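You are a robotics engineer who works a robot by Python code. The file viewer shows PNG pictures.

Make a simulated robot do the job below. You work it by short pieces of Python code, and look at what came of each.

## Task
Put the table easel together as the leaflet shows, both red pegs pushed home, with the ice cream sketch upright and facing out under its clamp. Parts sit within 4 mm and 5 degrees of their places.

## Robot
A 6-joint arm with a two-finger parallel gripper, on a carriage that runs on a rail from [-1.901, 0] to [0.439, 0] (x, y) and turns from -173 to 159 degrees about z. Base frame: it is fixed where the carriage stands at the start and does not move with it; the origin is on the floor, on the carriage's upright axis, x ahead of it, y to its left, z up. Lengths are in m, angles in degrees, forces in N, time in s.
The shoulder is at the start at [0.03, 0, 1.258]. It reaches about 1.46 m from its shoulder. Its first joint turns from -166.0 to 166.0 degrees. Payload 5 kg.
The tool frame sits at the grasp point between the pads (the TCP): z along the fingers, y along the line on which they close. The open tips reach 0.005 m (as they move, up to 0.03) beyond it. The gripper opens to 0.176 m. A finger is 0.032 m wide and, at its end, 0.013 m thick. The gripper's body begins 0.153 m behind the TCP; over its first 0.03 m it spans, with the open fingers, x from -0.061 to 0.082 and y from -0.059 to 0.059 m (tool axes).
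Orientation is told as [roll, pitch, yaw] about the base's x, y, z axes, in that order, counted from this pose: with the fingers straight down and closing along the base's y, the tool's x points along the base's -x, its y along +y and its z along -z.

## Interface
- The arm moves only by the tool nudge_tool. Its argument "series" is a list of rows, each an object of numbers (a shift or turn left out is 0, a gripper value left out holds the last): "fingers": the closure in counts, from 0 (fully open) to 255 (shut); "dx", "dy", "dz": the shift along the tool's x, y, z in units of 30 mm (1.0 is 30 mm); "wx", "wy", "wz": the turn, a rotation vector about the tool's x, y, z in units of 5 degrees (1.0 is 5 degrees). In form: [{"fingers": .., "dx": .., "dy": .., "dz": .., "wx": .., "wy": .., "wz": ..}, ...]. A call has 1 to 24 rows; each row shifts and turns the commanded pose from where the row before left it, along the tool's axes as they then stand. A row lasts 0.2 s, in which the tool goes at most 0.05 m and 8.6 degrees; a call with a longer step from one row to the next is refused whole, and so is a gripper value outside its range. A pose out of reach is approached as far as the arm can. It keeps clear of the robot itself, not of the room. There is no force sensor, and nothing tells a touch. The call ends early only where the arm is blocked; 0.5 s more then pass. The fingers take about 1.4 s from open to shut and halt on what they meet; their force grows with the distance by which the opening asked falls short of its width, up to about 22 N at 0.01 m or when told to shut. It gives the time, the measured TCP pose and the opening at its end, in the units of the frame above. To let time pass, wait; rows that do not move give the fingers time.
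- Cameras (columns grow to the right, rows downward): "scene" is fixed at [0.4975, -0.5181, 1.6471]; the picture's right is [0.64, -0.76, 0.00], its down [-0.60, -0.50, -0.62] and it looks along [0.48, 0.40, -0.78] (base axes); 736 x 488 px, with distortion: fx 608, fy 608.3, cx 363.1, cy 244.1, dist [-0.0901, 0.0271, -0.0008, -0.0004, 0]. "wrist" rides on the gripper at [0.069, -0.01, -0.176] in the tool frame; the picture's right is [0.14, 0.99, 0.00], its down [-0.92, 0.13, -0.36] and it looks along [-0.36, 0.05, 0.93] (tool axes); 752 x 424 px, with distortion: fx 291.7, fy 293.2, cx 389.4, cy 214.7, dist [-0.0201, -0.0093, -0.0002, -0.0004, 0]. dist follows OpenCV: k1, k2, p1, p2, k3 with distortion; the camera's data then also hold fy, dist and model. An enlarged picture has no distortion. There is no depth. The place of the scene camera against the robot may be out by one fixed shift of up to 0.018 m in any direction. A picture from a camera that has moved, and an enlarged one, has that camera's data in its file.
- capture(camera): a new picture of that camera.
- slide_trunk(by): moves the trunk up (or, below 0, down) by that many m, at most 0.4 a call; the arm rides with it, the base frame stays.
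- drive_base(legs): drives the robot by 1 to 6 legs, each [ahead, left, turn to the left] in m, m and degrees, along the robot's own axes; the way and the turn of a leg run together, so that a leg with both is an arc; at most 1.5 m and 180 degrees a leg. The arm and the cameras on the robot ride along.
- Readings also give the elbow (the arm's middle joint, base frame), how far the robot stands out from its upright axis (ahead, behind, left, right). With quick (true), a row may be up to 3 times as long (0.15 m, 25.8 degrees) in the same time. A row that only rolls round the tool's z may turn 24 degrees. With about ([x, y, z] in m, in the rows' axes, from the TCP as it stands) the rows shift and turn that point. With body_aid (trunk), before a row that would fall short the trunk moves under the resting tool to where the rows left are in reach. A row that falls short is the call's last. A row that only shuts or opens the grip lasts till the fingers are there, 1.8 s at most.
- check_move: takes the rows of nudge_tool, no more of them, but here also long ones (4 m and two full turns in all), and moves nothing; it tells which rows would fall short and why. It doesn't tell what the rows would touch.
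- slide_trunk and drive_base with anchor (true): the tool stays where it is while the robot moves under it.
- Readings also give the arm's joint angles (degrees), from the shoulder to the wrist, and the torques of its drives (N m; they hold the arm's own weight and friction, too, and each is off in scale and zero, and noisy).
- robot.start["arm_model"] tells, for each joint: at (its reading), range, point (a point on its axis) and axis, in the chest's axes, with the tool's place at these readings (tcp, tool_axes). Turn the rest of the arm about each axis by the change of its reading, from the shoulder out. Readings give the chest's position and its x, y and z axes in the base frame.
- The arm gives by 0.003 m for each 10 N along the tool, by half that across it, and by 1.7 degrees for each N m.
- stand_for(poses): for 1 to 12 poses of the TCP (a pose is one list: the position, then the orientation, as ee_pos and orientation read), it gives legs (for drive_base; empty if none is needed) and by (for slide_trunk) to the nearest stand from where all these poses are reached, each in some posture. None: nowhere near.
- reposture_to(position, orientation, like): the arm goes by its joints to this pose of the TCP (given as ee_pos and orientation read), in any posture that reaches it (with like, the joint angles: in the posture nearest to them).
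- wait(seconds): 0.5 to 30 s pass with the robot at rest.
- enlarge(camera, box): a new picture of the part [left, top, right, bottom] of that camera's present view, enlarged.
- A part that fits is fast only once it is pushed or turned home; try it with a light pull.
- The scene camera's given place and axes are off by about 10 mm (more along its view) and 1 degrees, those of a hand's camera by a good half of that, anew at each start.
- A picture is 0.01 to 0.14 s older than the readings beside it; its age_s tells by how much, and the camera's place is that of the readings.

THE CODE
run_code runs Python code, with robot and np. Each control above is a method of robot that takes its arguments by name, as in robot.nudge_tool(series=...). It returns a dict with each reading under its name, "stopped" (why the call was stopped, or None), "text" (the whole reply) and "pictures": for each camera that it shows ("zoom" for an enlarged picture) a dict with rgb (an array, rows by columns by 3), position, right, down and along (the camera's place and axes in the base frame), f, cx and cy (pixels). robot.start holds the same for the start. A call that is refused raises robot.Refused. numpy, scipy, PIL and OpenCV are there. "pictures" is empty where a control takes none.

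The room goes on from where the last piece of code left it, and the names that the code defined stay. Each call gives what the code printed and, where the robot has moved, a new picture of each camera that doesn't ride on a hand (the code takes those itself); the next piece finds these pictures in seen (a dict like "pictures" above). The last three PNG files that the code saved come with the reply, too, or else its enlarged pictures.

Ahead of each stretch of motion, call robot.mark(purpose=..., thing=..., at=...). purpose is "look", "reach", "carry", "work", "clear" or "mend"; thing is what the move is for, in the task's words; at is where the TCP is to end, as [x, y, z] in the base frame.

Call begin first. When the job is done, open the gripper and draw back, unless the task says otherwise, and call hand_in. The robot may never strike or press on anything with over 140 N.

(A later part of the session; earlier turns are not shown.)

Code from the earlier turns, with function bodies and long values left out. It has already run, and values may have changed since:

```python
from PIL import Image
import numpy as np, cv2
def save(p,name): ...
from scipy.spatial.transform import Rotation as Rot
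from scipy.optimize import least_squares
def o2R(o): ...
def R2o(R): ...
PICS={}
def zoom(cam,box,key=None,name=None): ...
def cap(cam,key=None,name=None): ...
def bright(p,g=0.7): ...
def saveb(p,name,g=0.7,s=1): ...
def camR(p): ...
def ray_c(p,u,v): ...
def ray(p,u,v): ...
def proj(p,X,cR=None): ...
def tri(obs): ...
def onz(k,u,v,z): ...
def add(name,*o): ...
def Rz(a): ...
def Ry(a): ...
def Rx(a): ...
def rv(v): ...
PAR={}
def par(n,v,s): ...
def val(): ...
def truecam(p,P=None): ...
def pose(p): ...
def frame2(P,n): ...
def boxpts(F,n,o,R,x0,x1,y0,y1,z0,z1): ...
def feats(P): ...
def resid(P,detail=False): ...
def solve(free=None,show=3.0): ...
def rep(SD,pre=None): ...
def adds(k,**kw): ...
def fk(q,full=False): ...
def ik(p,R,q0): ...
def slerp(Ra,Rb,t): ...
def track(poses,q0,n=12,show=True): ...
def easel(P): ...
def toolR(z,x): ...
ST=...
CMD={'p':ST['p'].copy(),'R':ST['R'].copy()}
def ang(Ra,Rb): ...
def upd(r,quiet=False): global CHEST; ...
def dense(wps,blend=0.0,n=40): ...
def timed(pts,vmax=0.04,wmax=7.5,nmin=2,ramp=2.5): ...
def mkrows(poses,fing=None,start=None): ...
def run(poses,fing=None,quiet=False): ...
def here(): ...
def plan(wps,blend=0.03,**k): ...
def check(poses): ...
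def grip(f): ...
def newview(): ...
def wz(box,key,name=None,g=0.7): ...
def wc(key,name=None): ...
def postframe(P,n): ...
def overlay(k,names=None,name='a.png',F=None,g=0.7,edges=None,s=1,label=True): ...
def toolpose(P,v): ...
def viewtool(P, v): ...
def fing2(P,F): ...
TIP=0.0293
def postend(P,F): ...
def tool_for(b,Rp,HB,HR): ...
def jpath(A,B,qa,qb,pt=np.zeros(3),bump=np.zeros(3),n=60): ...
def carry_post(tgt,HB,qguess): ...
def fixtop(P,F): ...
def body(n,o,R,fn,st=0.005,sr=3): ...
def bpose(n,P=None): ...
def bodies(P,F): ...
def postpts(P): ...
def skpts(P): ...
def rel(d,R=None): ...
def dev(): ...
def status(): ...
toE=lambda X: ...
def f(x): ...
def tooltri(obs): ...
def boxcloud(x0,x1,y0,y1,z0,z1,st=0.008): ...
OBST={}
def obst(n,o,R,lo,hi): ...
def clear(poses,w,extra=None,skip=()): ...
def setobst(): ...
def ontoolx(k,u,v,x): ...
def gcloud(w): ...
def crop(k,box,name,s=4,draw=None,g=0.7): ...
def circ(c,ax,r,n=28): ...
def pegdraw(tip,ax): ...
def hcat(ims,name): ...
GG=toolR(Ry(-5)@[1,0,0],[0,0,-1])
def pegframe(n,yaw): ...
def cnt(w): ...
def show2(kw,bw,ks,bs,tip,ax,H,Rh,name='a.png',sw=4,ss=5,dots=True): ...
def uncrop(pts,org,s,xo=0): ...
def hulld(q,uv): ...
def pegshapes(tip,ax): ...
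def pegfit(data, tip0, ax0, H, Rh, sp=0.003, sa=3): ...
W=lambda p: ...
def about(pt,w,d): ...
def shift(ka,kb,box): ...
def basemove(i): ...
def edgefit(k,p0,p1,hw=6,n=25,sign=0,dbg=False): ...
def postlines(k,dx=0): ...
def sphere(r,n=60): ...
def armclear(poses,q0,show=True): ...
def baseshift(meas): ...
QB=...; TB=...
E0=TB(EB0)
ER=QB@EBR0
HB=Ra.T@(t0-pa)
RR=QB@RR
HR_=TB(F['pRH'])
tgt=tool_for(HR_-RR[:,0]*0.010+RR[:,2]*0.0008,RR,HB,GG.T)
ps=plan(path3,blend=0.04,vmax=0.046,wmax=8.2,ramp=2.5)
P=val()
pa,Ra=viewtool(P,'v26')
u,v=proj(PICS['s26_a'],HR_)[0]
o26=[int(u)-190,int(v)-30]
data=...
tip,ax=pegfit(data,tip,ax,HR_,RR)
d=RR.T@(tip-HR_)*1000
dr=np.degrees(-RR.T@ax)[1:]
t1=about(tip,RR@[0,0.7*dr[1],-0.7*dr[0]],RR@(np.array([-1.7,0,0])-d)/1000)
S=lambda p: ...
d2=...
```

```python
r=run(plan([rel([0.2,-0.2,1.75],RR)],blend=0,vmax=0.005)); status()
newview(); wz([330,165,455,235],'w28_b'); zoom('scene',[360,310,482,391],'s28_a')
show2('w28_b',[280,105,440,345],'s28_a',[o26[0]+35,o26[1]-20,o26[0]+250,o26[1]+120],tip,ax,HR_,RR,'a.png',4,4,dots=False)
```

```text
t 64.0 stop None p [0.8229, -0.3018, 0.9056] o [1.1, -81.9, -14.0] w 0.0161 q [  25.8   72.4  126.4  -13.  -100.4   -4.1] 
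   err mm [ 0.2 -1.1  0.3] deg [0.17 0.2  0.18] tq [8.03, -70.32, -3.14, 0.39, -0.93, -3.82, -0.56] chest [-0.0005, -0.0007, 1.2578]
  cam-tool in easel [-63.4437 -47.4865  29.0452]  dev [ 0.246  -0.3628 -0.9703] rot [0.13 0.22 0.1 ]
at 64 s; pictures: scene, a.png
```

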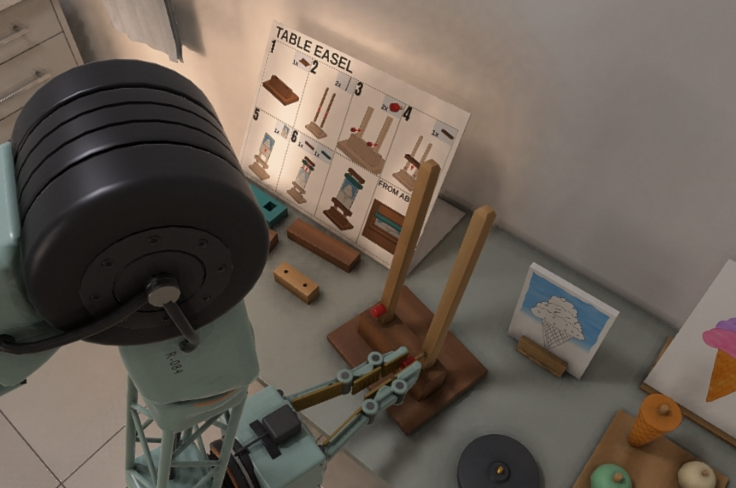

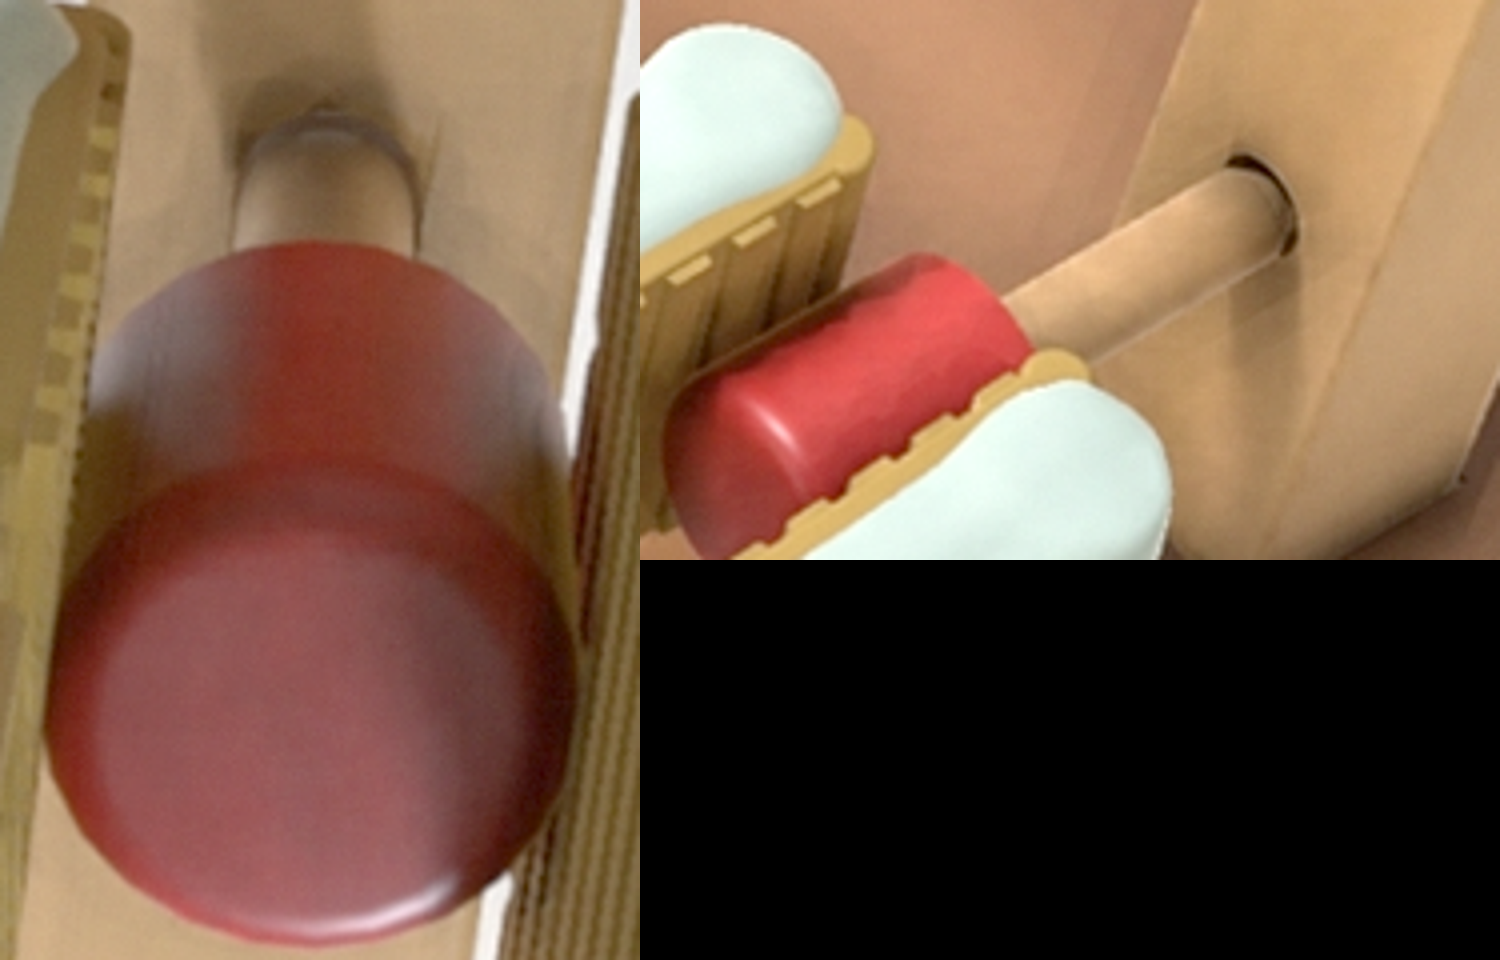

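```python
r=run(plan([rel([25.5,0,0],RR)],blend=0,vmax=0.005,ramp=3)); status()
newview(); wz([330,165,455,235],'w29_b'); zoom('scene',[360,310,482,391],'s29_a'); zoom('scene',[370,340,492,421],'s29_b'); zoom('scene',[322,270,444,351],'s29_c'); zoom('scene',[395,150,517,231],'s29_d')
show2('w29_b',[280,105,440,345],'s29_a',[o26[0]+55,o26[1]-40,o26[0]+270,o26[1]+100],tip,ax,HR_,RR,'a.png',3,4,dots=False)
print('B',shift('s23_a','s29_c',[490,80,540,140]),'C',shift('s23_b','s29_b',[660,150,725,225]),'tops',shift('s23_d','s29_d',[190,55,270,120]),shift('s13_c','s29_d',[500,315,600,400]))
kn=shift('s26_a','s29_a',[o26[0]+18,o26[1]+88,o26[0]+68,o26[1]+115]); po=shift('s26_a','s29_a',[o26[0]+190,o26[1]-110,o26[0]+320,o26[1]-60]); print('knob',kn,'post',po)
J=np.array([proj(PICS['s26_a'],HR_+RR[:,i]*0.001-RR[:,0]*0.02)[0]-proj(PICS['s26_a'],HR_-RR[:,0]*0.02)[0] for i in range(3)]).T; print(J)
sl=-J[0,2]/J[1,2]; m=lambda v:v[0]+sl*v[1]; print('advance',(m(kn[0])-m(po[0])-m(J[:,1])*1.55)/m(J[:,0]),'needed 33.0')
```

```text
t 65.9 stop None p [0.8446, -0.3064, 0.9] o [1.1, -81.9, -14.1] w 0.0161 q [ 25.3  72.5 123.6 -12.2 -97.6  -3.2] 
   err mm [-2.3  0.   0.3] deg [0.17 0.2  0.08] tq [6.44, -71.65, -2.44, -3.93, -1.16, -3.73, -0.33] chest [-0.0008, -0.0007, 1.2578]
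  cam-tool in easel [-39.7838 -47.447   30.0723]  dev [-1.5914 -0.3316  0.4311] rot [0.16 0.13 0.12]
B (array([-0.04, -0.04]), 0.999) C (array([ 0.55, -0.04]), 0.998) tops (array([-2.08, -1.82]), 0.997) (array([8.38, 0.09]), 0.972)
knob (array([105.18, -64.18]), 0.978) post (array([  7.05, -11.86]), 0.987)
[[ 3.1599 -2.7698  0.9559]
 [-1.8305 -3.0658 -2.525 ]]
advance 34.21815592312507 needed 33.0
at 66 s; pictures: scene, a.png
```

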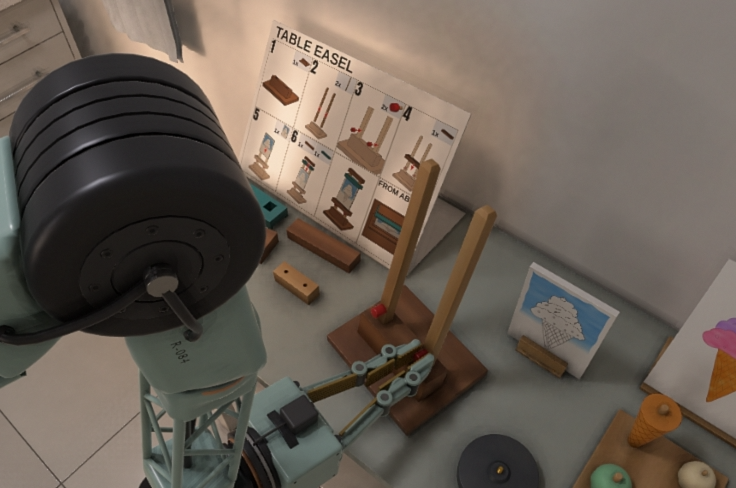

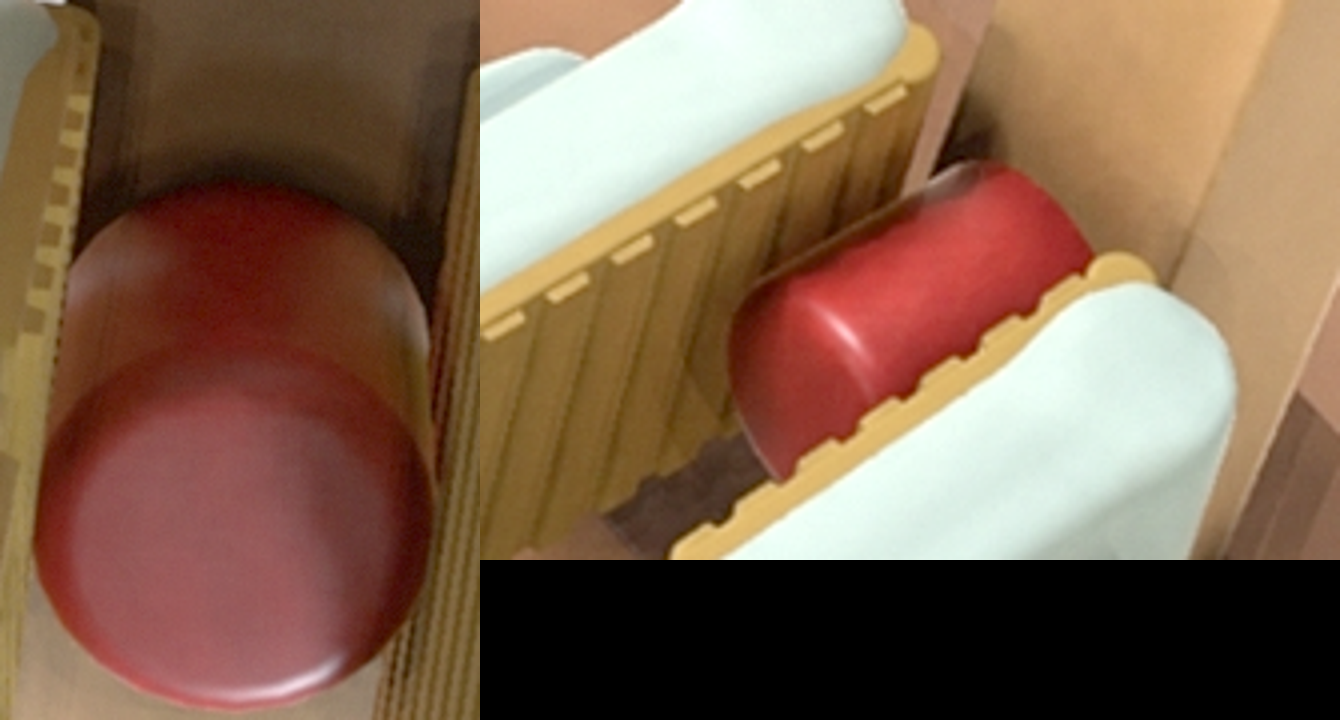

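```python
obst('pegR',E0,ER,[-.028,-.056,.022],[0,-.04,.038]); obst('pegL',E0,ER,[-.028,.04,.022],[0,.056,.038])
obst('postL',E0,ER,[-.009,.036,0],[.014,.057,.294]); obst('postR',E0,ER,[-.009,-.058,0],[.015,-.039,.294])
P=val(); th=40
GS=toolR([0,-np.sin(np.radians(th)),-np.cos(np.radians(th))],[0,1,0])
def tipz(w): return 0.0293 if w<0.05 else 0.0293-0.024*((w-0.05)/0.126)**2
o,Rs=frame2(P,'sh'); Rg=Rs@GS; g=o+Rs@np.array([0,0.008,0.0132])-Rg[:,2]*TIP; pre=(g+[0,0,0.055],Rg); print(g,R2o(Rg))
clear([(g,Rg)],0.072); armclear([(g,Rg)],[-20,50,100,-60,50,120])
HBs=Rg.T@(o+Rs@np.array([P['shhx'],0,0])-g)
slide=[tool_for(E0+ER@np.array([0,0,h]),ER,HBs,GS.T) for h in np.linspace(0.31,0.038,12)]
clear(slide,0.057); clear(slide[-1:],0.075); qs=armclear(slide,[0,40,80,-40,70,90]); print(qs[0].round(0))
bk=rel([-38,0,4],RR); hi=(pre[0]+[0,0,0.03],Rg)
mid,qa,qb=jpath(bk,hi,ST['q'],[-20,50,100,-60,50,120],pt=np.array([0,0,0.03]),bump=[-0.06,0,0.05],n=40); print(qa,qb)
dn=dense([here()]+mid+[pre],0.04)[::4]; clear(dn[:12],0.032); clear(dn[12:],0.072); armclear(dn,ST['q'])
ps=plan(mid+[pre],blend=0.04,vmax=0.045,wmax=8.2); check(ps)
```

```text
[0.8762 0.1244 0.8366] [  0.     -40.     -78.0987]
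{'table': (2, 0, (16, 36, 30)), 'sh': (7, 0, (-16, -36, 30)), 'te': (15, 0, (19, 65, -10))}
 arm {} q min [-23.  65.  87. -54.  52. 144.] max [-23.  65.  87. -54.  52. 144.] end [-23.  65.  87. -54.  52. 144.]
{'block': (40, 11, (16, 28, 30)), 'postR': (34, 2, (-16, 28, 30)), 'postL': (4, 2, (11, 28, -5)), 'pegL': (21, 11, (16, -28, 20)), 'pegR': (44, 11, (-16, -28, 30))}
{'block': (41, 0, (16, 38, 30)), 'postR': (36, 0, (-16, 38, 30)), 'postL': (11, 0, (-19, 30, -85)), 'pegL': (27, 0, (16, -38, 20)), 'pegR': (47, 0, (-16, -38, 30))}
 arm {'postL': (85, 11)} q min [  3.  57.  53. -40.  70. 103.] max [  3.  65.  70. -37.  90. 119.] end [  3.  65.  70. -40.  70. 119.]
[  3.  57.  53. -37.  90. 103.]
[  25.7617   72.0888  128.0662  -12.8311 -101.7955   -4.3926] [-22.6214  59.2642  88.5939 -51.1446  54.1993 139.8673]
{'table': (41, 0, (82, 59, -153)), 'ba': (60, 0, (16, -31, 30)), 'block': (15, 0, (16, 31, 15)), 'postR': (5, 0, (-11, -16, 30)), 'postL': (52, 0, (-11, 31, 30)), 'pegL': (47, 0, (9, 45, -10)), 'pegR': (7, 0, (-5, -16, 30))}
{'sh': (37, 74, (16, -36, 30)), 'te': (43, 74, (16, 51, 30)), 'block': (46, 0, (16, -51, 30)), 'postR': (53, 0, (-16, -36, 30)), 'postL': (59, 0, (-16, 51, 30)), 'pegL': (42, 0, (11, 51, 30)), 'pegR': (36, 0, (0, -36, 30))}
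 arm {} q min [ -23.   41.   88.  -31. -100.  -78.] max [ 26.  73. 136. 136.  -1.  77.] end [-23.  61.  88. 128. -53. -39.]
20 rows: would fall short: row 13, 14, 15, 16 (row 13: the arm can't take that pose from this posture; short by 0.016 m and 4.0 degrees; another posture of the arm reaches the last pose; with body_aid the robot looks for a place from which the rows are in reach)
at 66 s; pictures: scene
```

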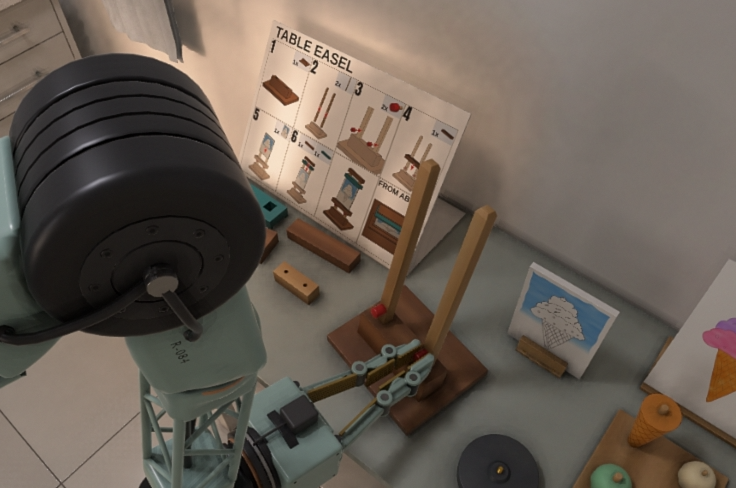

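```python
def qline(A,B,q0):
    n=max(2,int(max(np.linalg.norm(B[0]-A[0])/0.004,ang(A[1],B[1])/0.8))); q=q0; out=[]
    for t in np.linspace(0,1,n+1)[1:]: q,_=ik(A[0]+(B[0]-A[0])*t,slerp(A[1],B[1],t),q); out.append(q)
    return out
def qjoint(A,B,qa,qb,pt=np.zeros(3),bump=np.zeros(3)):
    qb,_=ik(*B,qb); xa=A[0]+A[1]@pt; xb=B[0]+B[1]@pt; out=[]; q3=qa[:3]
    n=max(4,int(max(np.linalg.norm(xb-xa)/0.004,ang(A[1],B[1])/0.8)))
    for t in np.linspace(0,1,n+1)[1:]:
        qw=qa[3:]+(qb[3:]-qa[3:])*t; x=xa+(xb-xa)*t+np.asarray(bump)*4*t*(1-t)
        def f(z):
            p,R=fk(np.r_[z,qw]); return (p+R@pt-x)*1000
        q3=least_squares(f,q3,method='lm').x; out.append(np.r_[q3,qw])
    return out
def qplan(segs,blend=0.035):
    A=here(); qs=[ik(*A,ST['q'])[0]]
    for s in segs:
        if isinstance(s,dict): qs+=qjoint(A,s['to'],qs[-1],s['q'],s.get('pt',np.zeros(3)),s.get('bump',np.zeros(3))); A=s['to']
        else: qs+=qline(A,s,qs[-1]); A=s
    qs=np.array(qs); h=int(blend/0.004); N=len(qs)
    sm=np.array([qs[i-min(h,i,N-1-i):i+min(h,i,N-1-i)+1].mean(0) for i in range(N)])
    return [fk(q) for q in sm],sm
dn,qs=qplan([bk,dict(to=hi,q=[-22,59,88,-51,54,140],pt=np.array([0,0,0.03]),bump=[-0.06,0,0.05]),pre])
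clear(dn[:24:2],0.032); clear(dn[24::3],0.072); armclear(dn[::2],ST['q'])
ps=timed(dn,vmax=0.045,wmax=8); check(ps)
```

```text
{'table': (41, 0, (82, 59, -153)), 'ba': (60, 0, (16, -31, 30)), 'block': (15, 0, (16, 31, 15)), 'postR': (5, 0, (-11, -16, 30)), 'postL': (52, 0, (-11, 31, 30)), 'pegL': (47, 0, (9, 45, -10)), 'pegR': (7, 3, (11, -16, 30))}
{'sh': (41, 31, (16, -36, 30)), 'te': (47, 31, (16, 51, 30)), 'pegR': (51, 0, (-16, -51, 30))}
 arm {} q min [ -23.   41.   88.  -52. -100.   -4.] max [ 26.  73. 136. -12.  54. 141.] end [-23.  61.  88. -52.  53. 141.]
20 rows: every row is in reach
at 66 s; pictures: scene
```

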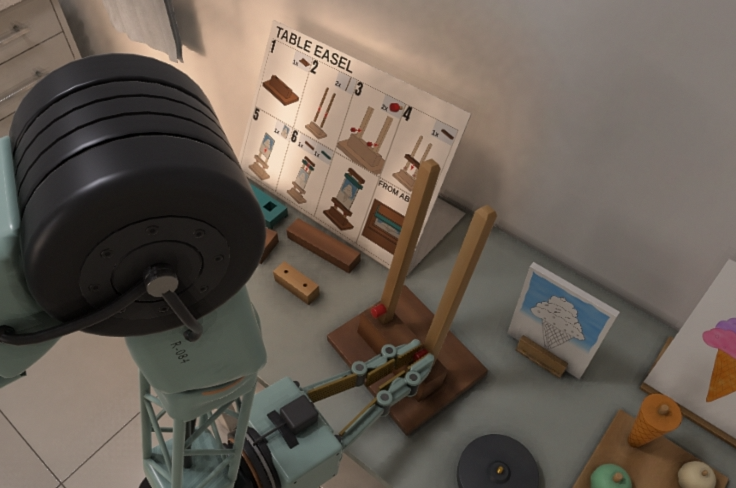

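```python
robot.mark(purpose='clear',thing='second red peg',at=[float(x) for x in bk[0]])
r=grip(cnt(0.032))
robot.mark(purpose='reach',thing='shelf',at=[float(x) for x in g])
ps=timed(dn,vmax=0.042,wmax=7.5,ramp=3); check(ps)
r=run(ps,fing=[cnt(0.032)]*7+[cnt(0.072)]*(len(ps)-7))
newview(); wc('w30','a.png'); wz([290,100,500,300],'w30_a','b.png'); saveb(zoom('scene',[360,290,482,371],'s30_c'),'c.png')
zoom('scene',[370,340,492,421],'s30_b'); zoom('scene',[322,270,444,351],'s30_a'); zoom('scene',[395,150,517,231],'s30_d')
```

```text
t 66.7 stop None p [0.847, -0.3071, 0.9] o [0.9, -82.0, -13.9] w 0.0314 q [ 25.2  72.5 123.4 -12.2 -97.6  -3.2] 
   err mm [ 0.1 -0.7  0.3] deg [0.12 0.11 0.08] tq [7.69, -72.35, -2.32, -0.73, -1.1, -3.45, -0.22] chest [-0.0006, -0.0007, 1.2578]
22 rows: every row is in reach
t 71.8 stop None p [0.8755, 0.1247, 0.893] o [0.0, -40.3, -78.1] w 0.0717 q [-22.6  61.3  88.4 -52.3  53.2 141.7] 
   err mm [-0.7  0.3  1.4] deg [-0.29 -0.06 -0.  ] tq [8.92, -80.14, -2.43, -13.05, -1.67, 1.78, -0.25] chest [-0.0005, -0.0008, 1.2578]
at 72 s; pictures: scene, a.png, b.png, c.png
```

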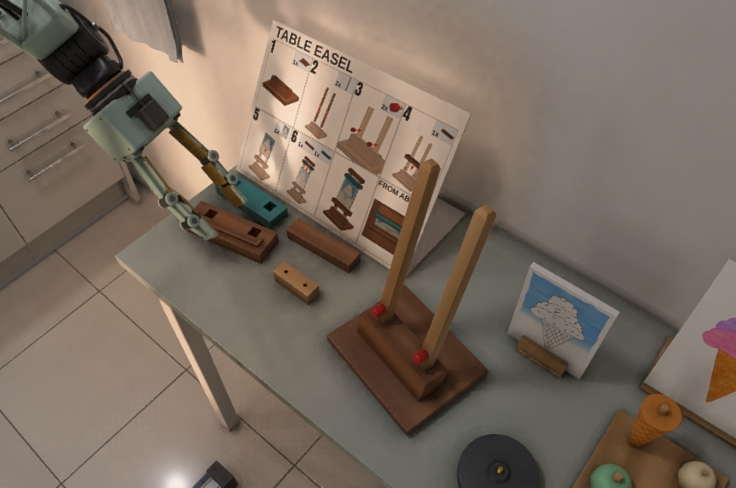

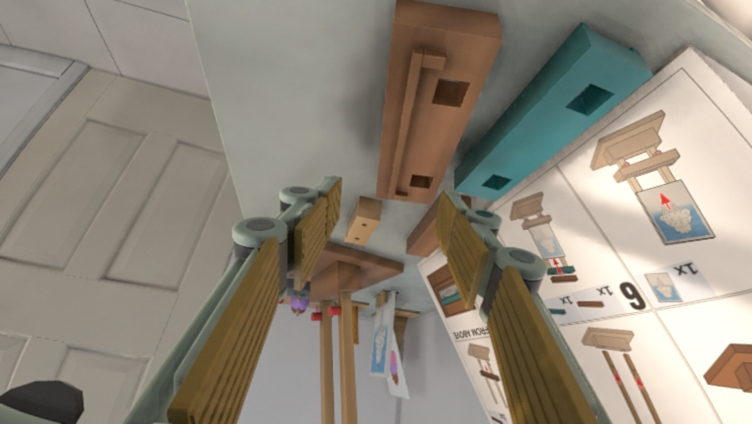

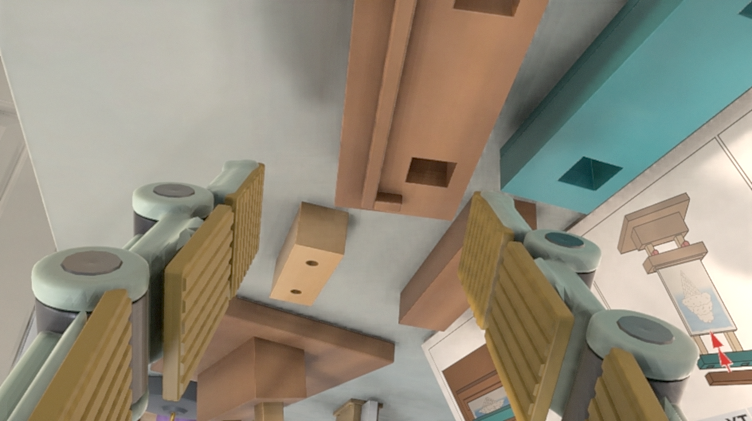

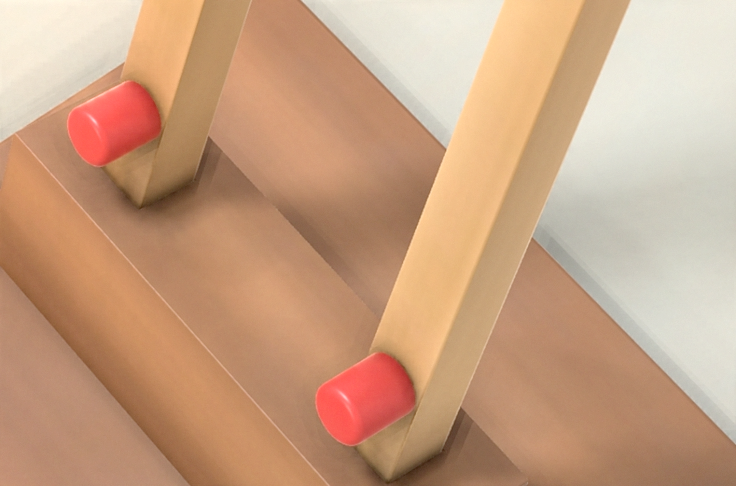

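```python
wz([280,280,405,350],'w30_p','a.png'); wz([370,0,520,115],'w30_b'); wz([355,140,480,210],'w30_c')
F=feats(val()); ks=['sh'+k for k in ('A','B','C','D','A0','B0','LA','LB','LC','LD','RA','RB','RC','RD')]
overlay('w30_b',ks,'b.png',F,label=False); overlay('w30_c',ks,'c.png',F,label=False)
for k in('w30_b','w30_c'): print({n:tuple(proj(PICS[k],F[n])[0].round(0)) for n in ks})
for uv in((264,165),(474,193)): print(ontoolx('w30_a',*uv,0.0155))
```

```text
{'shA': (np.float64(80.0), np.float64(245.0)), 'shB': (np.float64(423.0), np.float64(296.0)), 'shC': (np.float64(255.0), np.float64(776.0)), 'shD': (np.float64(71.0), np.float64(752.0)), 'shA0': (np.float64(99.0), np.float64(156.0)), 'shB0': (np.float64(419.0), np.float64(204.0)), 'shLA': (np.float64(237.0), np.float64(402.0)), 'shLB': (np.float64(336.0), np.float64(416.0)), 'shLC': (np.float64(314.0), np.float64(487.0)), 'shLD': (np.float64(223.0), np.float64(475.0)), 'shRA': (np.float64(184.0), np.float64(682.0)), 'shRB': (np.float64(253.0), np.float64(691.0)), 'shRC': (np.float64(242.0), np.float64(727.0)), 'shRD': (np.float64(177.0), np.float64(719.0))}
{'shA': (np.float64(47.0), np.float64(-445.0)), 'shB': (np.float64(628.0), np.float64(-360.0)), 'shC': (np.float64(344.0), np.float64(453.0)), 'shD': (np.float64(32.0), np.float64(413.0)), 'shA0': (np.float64(80.0), np.float64(-596.0)), 'shB0': (np.float64(621.0), np.float64(-515.0)), 'shLA': (np.float64(313.0), np.float64(-180.0)), 'shLB': (np.float64(481.0), np.float64(-157.0)), 'shLC': (np.float64(444.0), np.float64(-35.0)), 'shLD': (np.float64(290.0), np.float64(-57.0)), 'shRA': (np.float64(223.0), np.float64(295.0)), 'shRB': (np.float64(340.0), np.float64(310.0)), 'shRC': (np.float64(322.0), np.float64(371.0)), 'shRD': (np.float64(211.0), np.float64(356.0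))}
[ 15.5    -36.2643  26.367 ]
[15.5    35.4634 24.9924]
at 72 s; pictures: a.png, b.png, c.png
```

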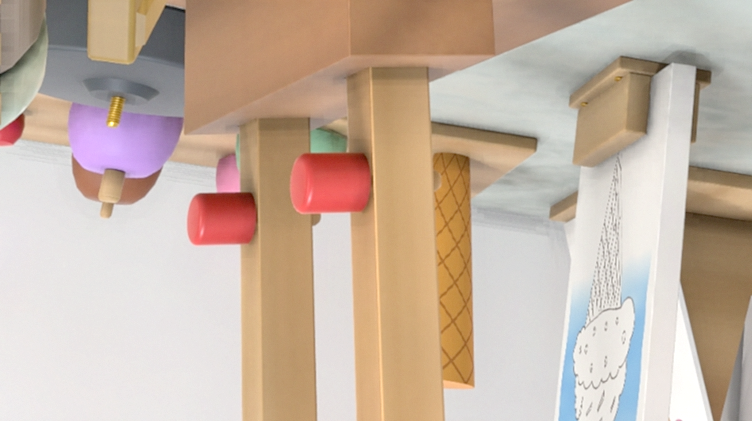

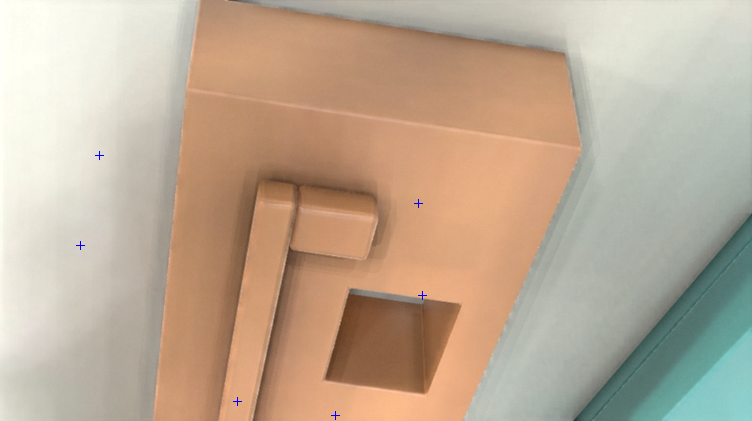

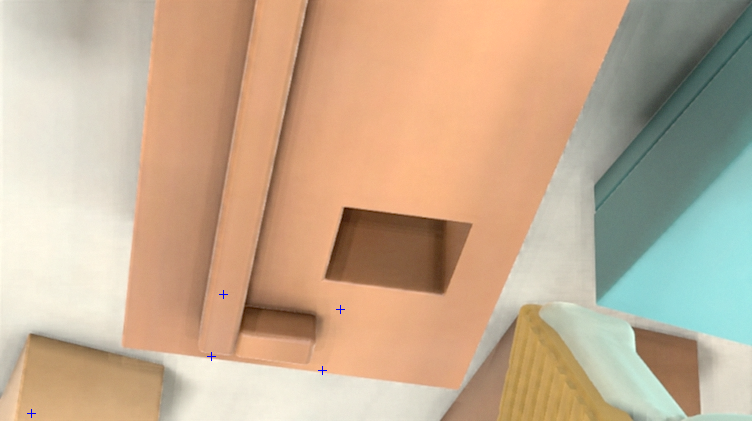

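```python
P=val(); F=feats(P); zs=P['zt']+P['shh']
print('model A,B',F['shA'],F['shB']); print('w9',onz('w9_a',336,265,zs),onz('w9_a',513,251,zs)); print('w10',onz('w10_a',402,138,zs),onz('w10_a',643,121,zs)); print('now',onz('w30_b',187,90,zs),onz('w30_b',581,148,zs))
def partpts(n):
    def fn(P):
        D={}; w,l,h=P[n+'w']/2,P[n+'l']/2,P[n+'h']; hx=P.get(n+'hx',0)
        for nm,x,y in (('A',-1,1),('B',1,1),('C',1,-1),('D',-1,-1)):
            D[nm]=(x*w-hx,y*l,h); D[nm+'0']=(x*w-hx,y*l,0)
            if n+'hs' in P:
                s=P[n+'hs']/2
                for m,yy in(('L',1),('R',-1)): D[m+nm]=(x*s,yy*P['pitch']/2+y*s,h); D[m+nm+'0']=(x*s,yy*P['pitch']/2+y*s,0)
        return D
    return fn
o,Rs=frame2(P,'sh'); body('s2',o+Rs@[P['shhx'],0.017,0],Rs,partpts('sh'),0.02,5)
for k,s_ in(('s2_tz',0.0002),('s2_rx',0.05),('s2_ry',0.05)): PAR[k][2]=s_
adds('w30_b',s2A=(187,90),s2B=(581,148),s2B0=(567,55),s2LA=(350,288),s2LB=(461,305),s2LC=(427,393),s2LD=(324,379))
adds('w30_c',s2D=(123,347),s2C=(458,389),s2RA=(343,207),s2RB=(473,224),s2RC=(444,294),s2RD=(324,278),hoA0=(31,334,2),hoB0=(164,366,2),teD=(595,303,2),teD0=(594,185,2))
saveb(zoom('scene',[175,190,297,271],'s30_s'),'a.png')
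SD=solve(free=lambda k:k.startswith(('v30','s2_')),show=5); rep(SD)
o2,Rs2=bpose('s2'); print(o2,Rot.from_matrix(Rs2).as_euler('xyz',degrees=True))
F=feats(val()); overlay('s30_s',['s2'+k for k in ('A','B','C','D','A0','D0','LA','LB','LC','LD','RA','RB','RC','RD')],'a.png',F,label=False)
hcat([Image.fromarray(bright(PICS['w9'])).crop((300,0,640,424)),Image.fromarray(bright(PICS['w10'])).crop((300,0,680,424))],'b.png')
```

```text
model A,B [0.8361 0.1751 0.8263] [0.8924 0.187  0.8263]
w9 [0.836  0.1751 0.8263] [0.8927 0.1872 0.8263]
w10 [0.8466 0.203  0.8263] [0.903  0.2149 0.8263]
now [0.8453 0.2041 0.8263] [0.9016 0.2163 0.8263]
rms 0.58 766
v30_tx=0.66±0.28; v30_rx=-0.04±0.05; v30_ty=-0.14±0.30; v30_ry=-0.06±0.05; v30_tz=0.14±0.26; v30_rz=0.04±0.05; s2_tx=15.99±0.19; s2_rx=0.00±0.05; s2_ty=9.23±0.29; s2_ry=-0.00±0.05; s2_tz=0.14±0.17; s2_rz=0.11±0.07
[0.9028 0.1294 0.8011] [ 0.0022 -0.0019 12.0075]
at 72 s; pictures: a.png, b.png
```

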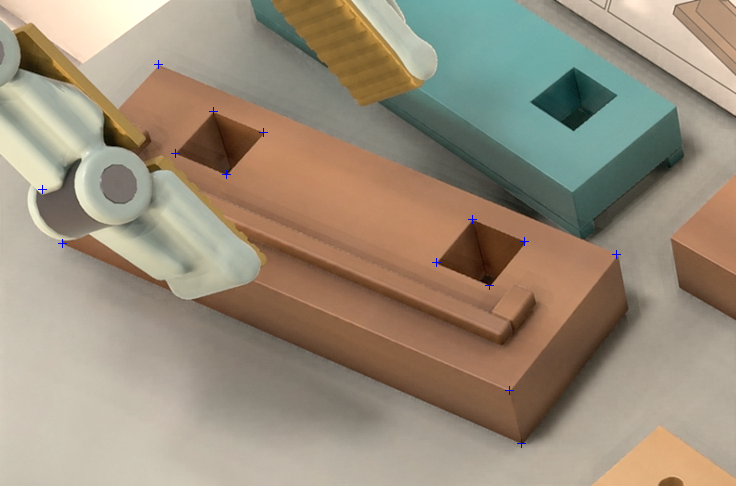

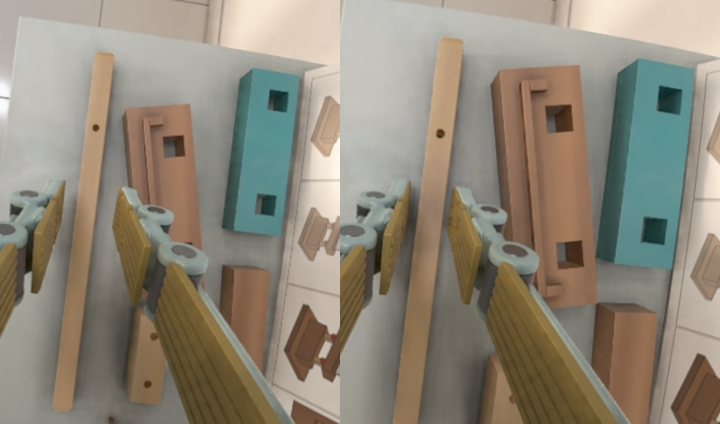

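```python
P=val(); F=feats(P)
obst('sh',o2,Rs2,[-P['shw']/2-P['shhx'],-P['shl']/2,0],[P['shw']/2-P['shhx'],P['shl']/2,P['shh']])
print('clamp check',proj(PICS['s30_s'],[F['teD'],F['teC'],F['teRA']]))
Rg=Rs2@GS; g=o2+Rs2@np.array([-P['shhx'],0.008,0.0132])-Rg[:,2]*0.0276
pa,Ra=viewtool(P,'v30'); off=pa-CMD['p']; print('off',off*1000,g)
wp=[(g+[0,0,0.04]-off*0.5,Rg),(g-off*0.5,Rg)]
dn=dense([here()]+wp,0.015); clear(dn,0.068)
robot.mark(purpose='reach',thing='shelf',at=[float(x) for x in g])
ps=timed(dn,vmax=0.018); r=run(ps,fing=cnt(0.068))
newview(); wc('w31','a.png'); saveb(zoom('scene',[175,190,297,271],'s31_s'),'b.png'); wz([340,40,500,160],'w31_a'); wz([330,160,470,260],'w31_b')
print('shelf moved?',shift('s30_s','s31_s',[480,330,640,450]),'clamp',shift('s30_s','s31_s',[520,60,690,180]))
```

```text
clamp check [[572.3285 191.2011]
 [676.4481 105.3707]
 [530.3441 101.9326]]
off [-0.4864 -0.0678  2.2504] [0.8866 0.1522 0.8355]
{'table': (0, 37, (16, -49, 30)), 'sh': (5, 25, (16, -34, 30)), 'te': (7, 37, (19, 63, -10))}
t 73.7 stop None p [0.8866, 0.1508, 0.8338] o [0.0, -40.3, -78.1] w 0.0676 q [-24.   66.8  83.2 -51.6  53.6 142.5] 
   err mm [-0.3 -1.5 -0.5] deg [-0.3  -0.06 -0.11] tq [9.27, -82.03, -2.95, -13.98, -1.81, 1.71, -0.42] chest [-0.0007, -0.0008, 1.2578]
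shelf moved? (array([0.2 , 0.11]), 0.997) clamp (array([-0.06,  0.07]), 0.998)
at 74 s; pictures: scene, a.png, b.png
```

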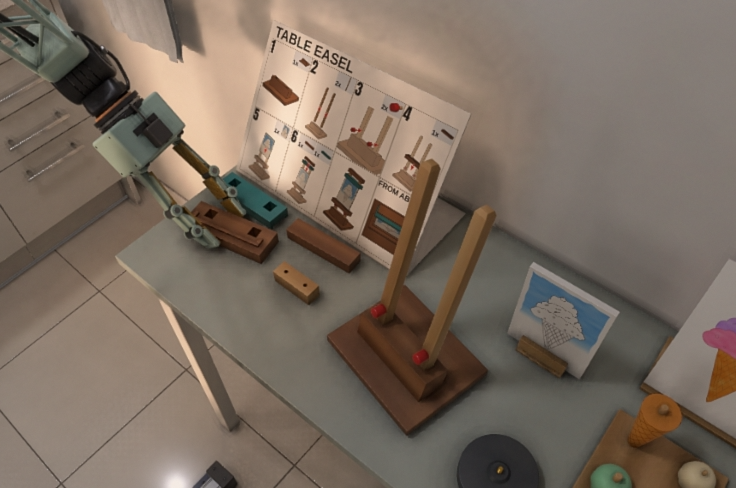

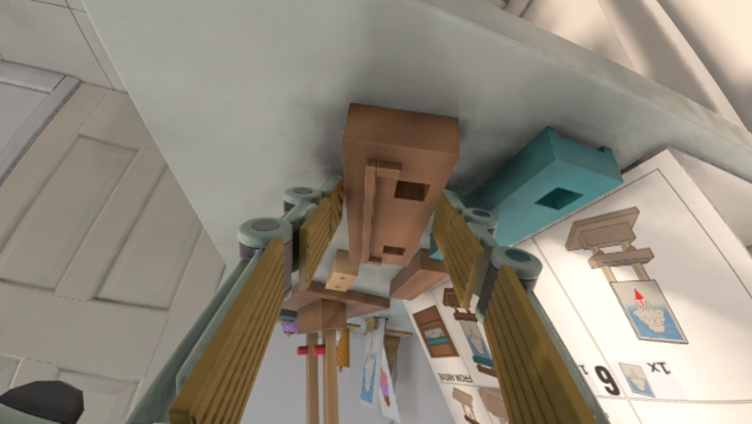

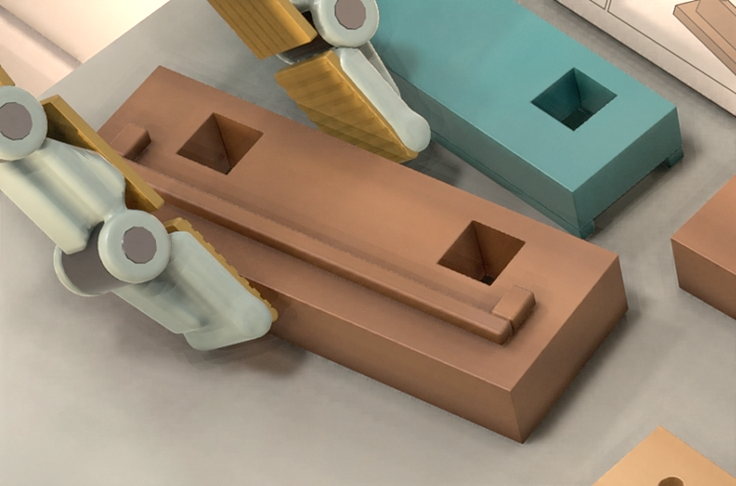

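```python
r=run([here()]*4,fing=[cnt(0.060),cnt(0.052),cnt(0.040),cnt(0.030)])
r=grip(255) if False else r
newview(); wz([320,90,480,180],'w32_a'); wz([330,165,455,275],'w32_b'); zoom('scene',[175,190,297,271],'s32_s'); zoom('scene',[395,150,517,231],'s32_d')
print('shelf moved?',shift('s30_s','s32_s',[480,330,640,450]))
F=feats(val()); ks=['s2'+k for k in ('A','B','C','D','A0','B0','LA','LB','LC','LD','RA','RB','RC','RD')]
overlay('w32_a',ks,'a.png',F,label=False); overlay('w32_b',ks,'b.png',F,label=False); saveb(PICS['s32_d'],'c.png')
for k in('w32_a','w32_b'): print({n:tuple(int(x) for x in proj(PICS[k],F[n])[0].round(0)) for n in ks})
```

```text
t 75.3 stop None p [0.8867, 0.1509, 0.8336] o [0.0, -40.3, -78.1] w 0.0581 q [-24.   66.8  83.1 -51.6  53.6 142.5] 
   err mm [-0.2 -1.4 -0.7] deg [-0.3  -0.06 -0.11] tq [7.39, -82.58, -2.12, -14.68, -1.67, 1.62, -0.39] chest [-0.0006, -0.0007, 1.2578]
shelf moved? (array([ 1.43, -0.87]), 0.996)
{'s2A': (105, 242), 's2B': (654, 314), 's2C': (412, 828), 's2D': (143, 797), 's2A0': (143, 72), 's2B0': (647, 141), 's2LA': (365, 431), 's2LB': (519, 450), 's2LC': (488, 529), 's2LD': (348, 512), 's2RA': (302, 731), 's2RB': (405, 743), 's2RC': (391, 779), 's2RD': (295, 768)}
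{'s2A': (182, -90), 's2B': (634, -30), 's2C': (435, 393), 's2D': (214, 367), 's2A0': (213, -229), 's2B0': (628, -173), 's2LA': (396, 66), 's2LB': (523, 82), 's2LC': (497, 147), 's2LD': (382, 133), 's2RA': (345, 313), 's2RB': (429, 323), 's2RC': (417, 352), 's2RD': (338, 343)}
at 75 s; pictures: scene, a.png, b.png, c.png
```

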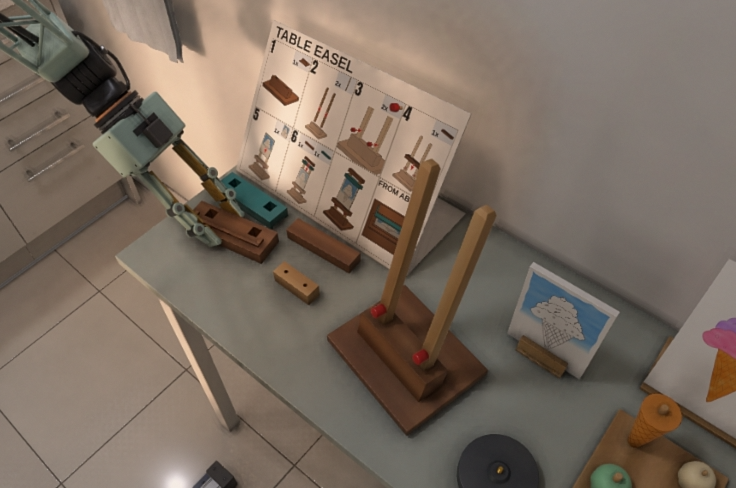

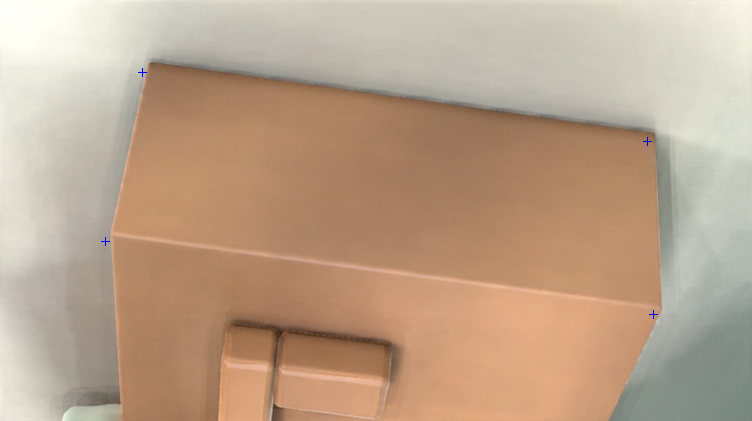

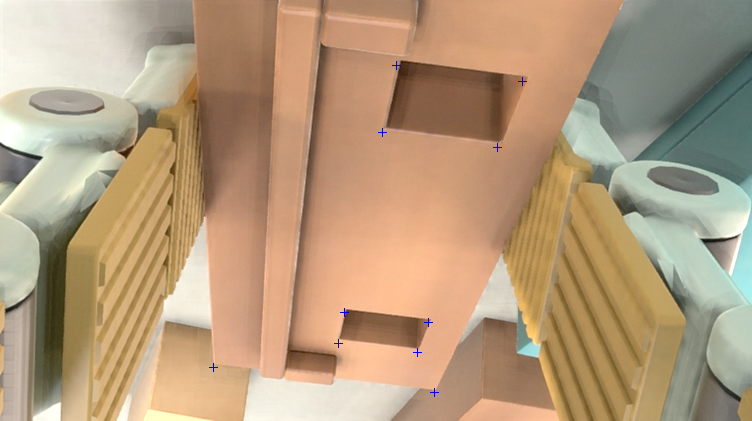

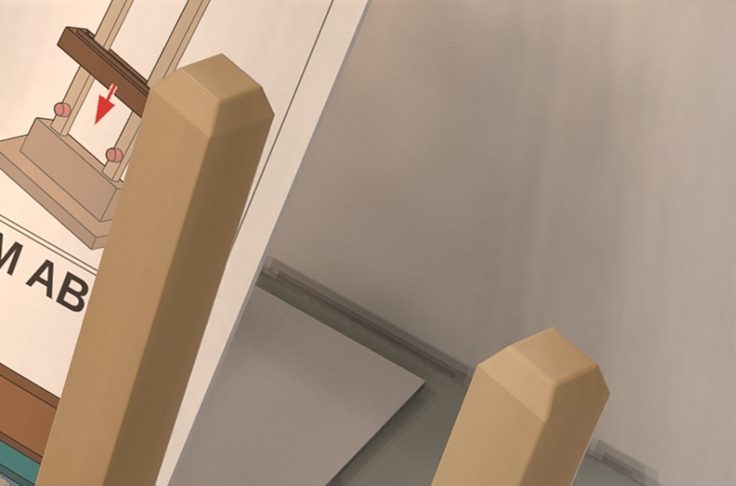

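```python
body('s3',o2,Rs2,partpts('sh'),0.003,0.3)
adds('w32_a',s3A=(112,234),s3B=(661,308),s3A0=(150,63),s3B0=(654,133))
adds('w32_b',s3LA=(400,60),s3LB=(528,76),s3LC=(502,142),s3LD=(387,127),s3RA=(346,309),s3RB=(430,319),s3RC=(419,348),s3RD=(340,340),s3C=(436,390),s3D=(214,363))
P=val()
for n,m,y in(('qL','pL',1),('qR','pR',-1)):
    b,Rp=bpose(m); body(n,TB(b),QB@Rp,postpts,0.0003,0.8); PAR[n+'_tz'][2]=0.0001; PAR[n+'_rz'][2]=0.3
adds('s32_d',qLA=(149,90,2),qLD=(208,138,2),qLC=(274,114,2),qLb=(222,53,2),qLc=(262,85,2),qRA=(476,367,2),qRD=(548,421,2),qRC=(610,393,2),qRb=(552,327,2),qRc=(598,365,2))
SD=solve(free=lambda k:k.startswith(('s3_','qL','qR')),show=5); rep(SD,'s3')
P=val(); pa,Ra=viewtool(P,'v32'); o3,R3=bpose('s3'); HBs=Ra.T@(o3-pa); HRs=Ra.T@R3; print(HBs,Rot.from_matrix(HRs@GS).as_rotvec(degrees=True))
TOP={}
for n in('qL','qR'):
    b,Rp=bpose(n); TOP[n]=b+Rp[:,2]*P['pl']; print(n,'top in easel',ER.T@(TOP[n]-E0)*1000,'foot',ER.T@(b-E0)*1000)
def topframe(TOP):
    c=(TOP['qL']+TOP['qR'])/2; z=c-(E0-ER[:,2]*0.02); z/=np.linalg.norm(z); y=TOP['qL']-TOP['qR']; y-=z*(y@z); y/=np.linalg.norm(y); return c,np.c_[np.cross(y,z),y,z]
CT,RT=topframe(TOP); print(Rot.from_matrix(ER.T@RT).as_rotvec(degrees=True))
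tgt=tool_for(CT+RT[:,2]*0.010,RT,HBs,HRs); hi=(tgt[0]+RT[:,2]*0.03,tgt[1]); lift=(CMD['p']+[0,0,0.07],CMD['R'])
midp=(np.array([0.93,-0.02,1.17]),slerp(CMD['R'],tgt[1],0.6))
dn,qs=qplan([lift,midp,hi,tgt],blend=0.05); shc=HBs+boxcloud(-.04,.018,-.085,.085,0,.031)@HRs.T
OBST.pop('sh'); clear(dn[10::2],0.058,shc); armclear(dn[::3],ST['q']); ps=timed(dn,vmax=0.04,ramp=3); check(ps)
```

```text
rms 0.58 814
s3_tx=0.41±0.09; s3_rx=0.06±0.07; s3_ty=0.66±0.22; s3_ry=-0.02±0.13; s3_tz=-0.70±0.14; s3_rz=-0.16±0.06
[0.0018 0.011  0.0416] [-0.0297  0.1897  0.0112]
qL top in easel [  4.3836  45.7443 294.5665] foot [ -0.4281  47.8847 -39.62  ]
qR top in easel [  4.5858 -48.3562 294.563 ] foot [ -0.4935 -48.0923 -39.6263]
[0.2387 0.8165 0.1214]
{'table': (41, 0, (-63, -29, 96)), 'te': (24, 0, (-45, 29, 81)), 'tb': (24, 0, (-63, 29, 96)), 'ho': (46, 0, (-63, -29, 96)), 'postR': (14, 77, (-38, 21, 76)), 'postL': (0, 55, (-63, 29, 96))}
 arm {} q min [-24.  52.  50. -51.  54. 101.] max [  4.  67.  84. -37.  92. 142.] end [  4.  58.  52. -37.  90. 102.]
20 rows: every row is in reach
at 75 s; pictures: scene
```

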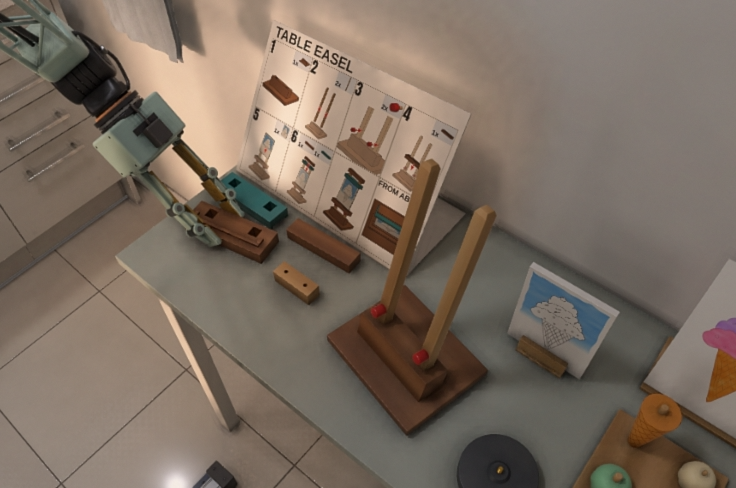

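```python
print(tgt[0]); midp=(np.array([0.95,-0.045,1.235]),slerp(CMD['R'],tgt[1],0.75)); hi=(tgt[0]+RT[:,2]*0.035,tgt[1])
dn,qs=qplan([lift,midp,hi,tgt],blend=0.04); clear(dn[10:-8:2],0.058,shc); armclear(dn[::3],ST['q']); ps=timed(dn,vmax=0.04,ramp=3); check(ps)
zb=[min(((p+shc@R.T)-E0)@ER[:,2])*1000 for p,R in ps]; yb=[min(((p+shc@R.T)-E0)@ER[:,1])*1000 for p,R in ps]; print(np.c_[yb,zb].round(0).T)
```

```text
[ 0.9563 -0.2594  1.1945]
{'table': (41, 0, (-63, -29, 96)), 'te': (24, 0, (-45, 29, 81)), 'tb': (24, 0, (-63, 29, 96)), 'ho': (46, 0, (-63, -29, 96)), 'postR': (36, 79, (-45, 21, 81)), 'postL': (36, 79, (23, 21, 23))}
 arm {} q min [-24.  53.  49. -51.  54. 100.] max [  4.  67.  84. -35.  93. 142.] end [  4.  58.  51. -37.  91. 101.]
21 rows: every row is in reach
[[296. 296. 294. 283. 265. 247. 229. 212. 194. 177. 160. 142. 123.  91.  55.  18. -18. -54. -82. -87. -87.]
 [-85. -66. -35.   3.  38.  72. 107. 142. 177. 212. 246. 281. 314. 332. 334. 336. 337. 338. 328. 310. 304.]]
at 75 s; pictures: scene
```

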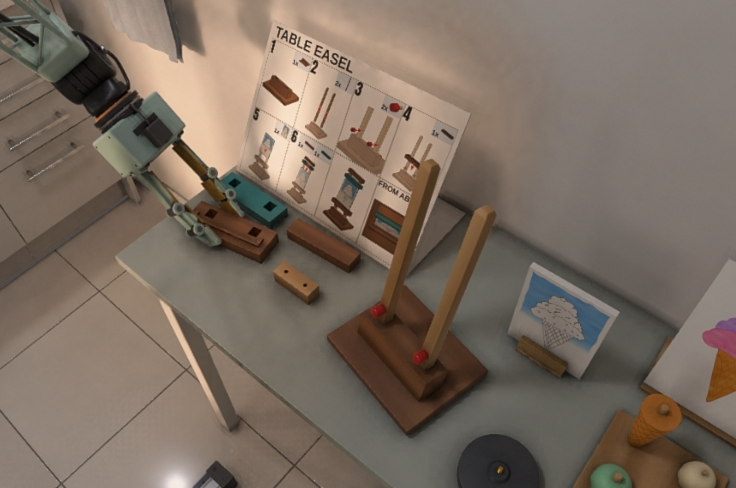

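```python
robot.mark(purpose='carry',thing='shelf',at=[float(x) for x in tool_for(E0+ER[:,2]*0.038,ER,HBs,HRs)[0]])
r=run(ps,fing=255)
newview(); wc('w33','a.png'); wz([320,90,480,180],'w33_a'); wz([330,165,455,275],'w33_b'); wz([340,0,500,120],'w33_c','b.png'); saveb(zoom('scene',[395,110,545,240],'s33'),'c.png')
print('in hand',shift('w32_a','w33_a',[200,300,420,420]),shift('w32_b','w33_b',[320,295,450,365]))
```

```text
t 80.0 stop None p [0.958, -0.2595, 1.1931] o [-16.4, -39.0, -92.8] w 0.0581 q [  3.5  58.1  52.2 -37.4  89.9 102.1] 
   err mm [ 1.7 -0.1 -1.4] deg [-0.26 -0.08  0.03] tq [8.02, -86.72, -2.73, -22.2, -3.31, 1.11, -0.3] chest [-0.0005, -0.0008, 1.2578]
in hand (array([ 0.5 , -2.01]), 0.894) (array([-0.47,  0.21]), 0.981)
at 80 s; pictures: scene, a.png, b.png, c.png
```

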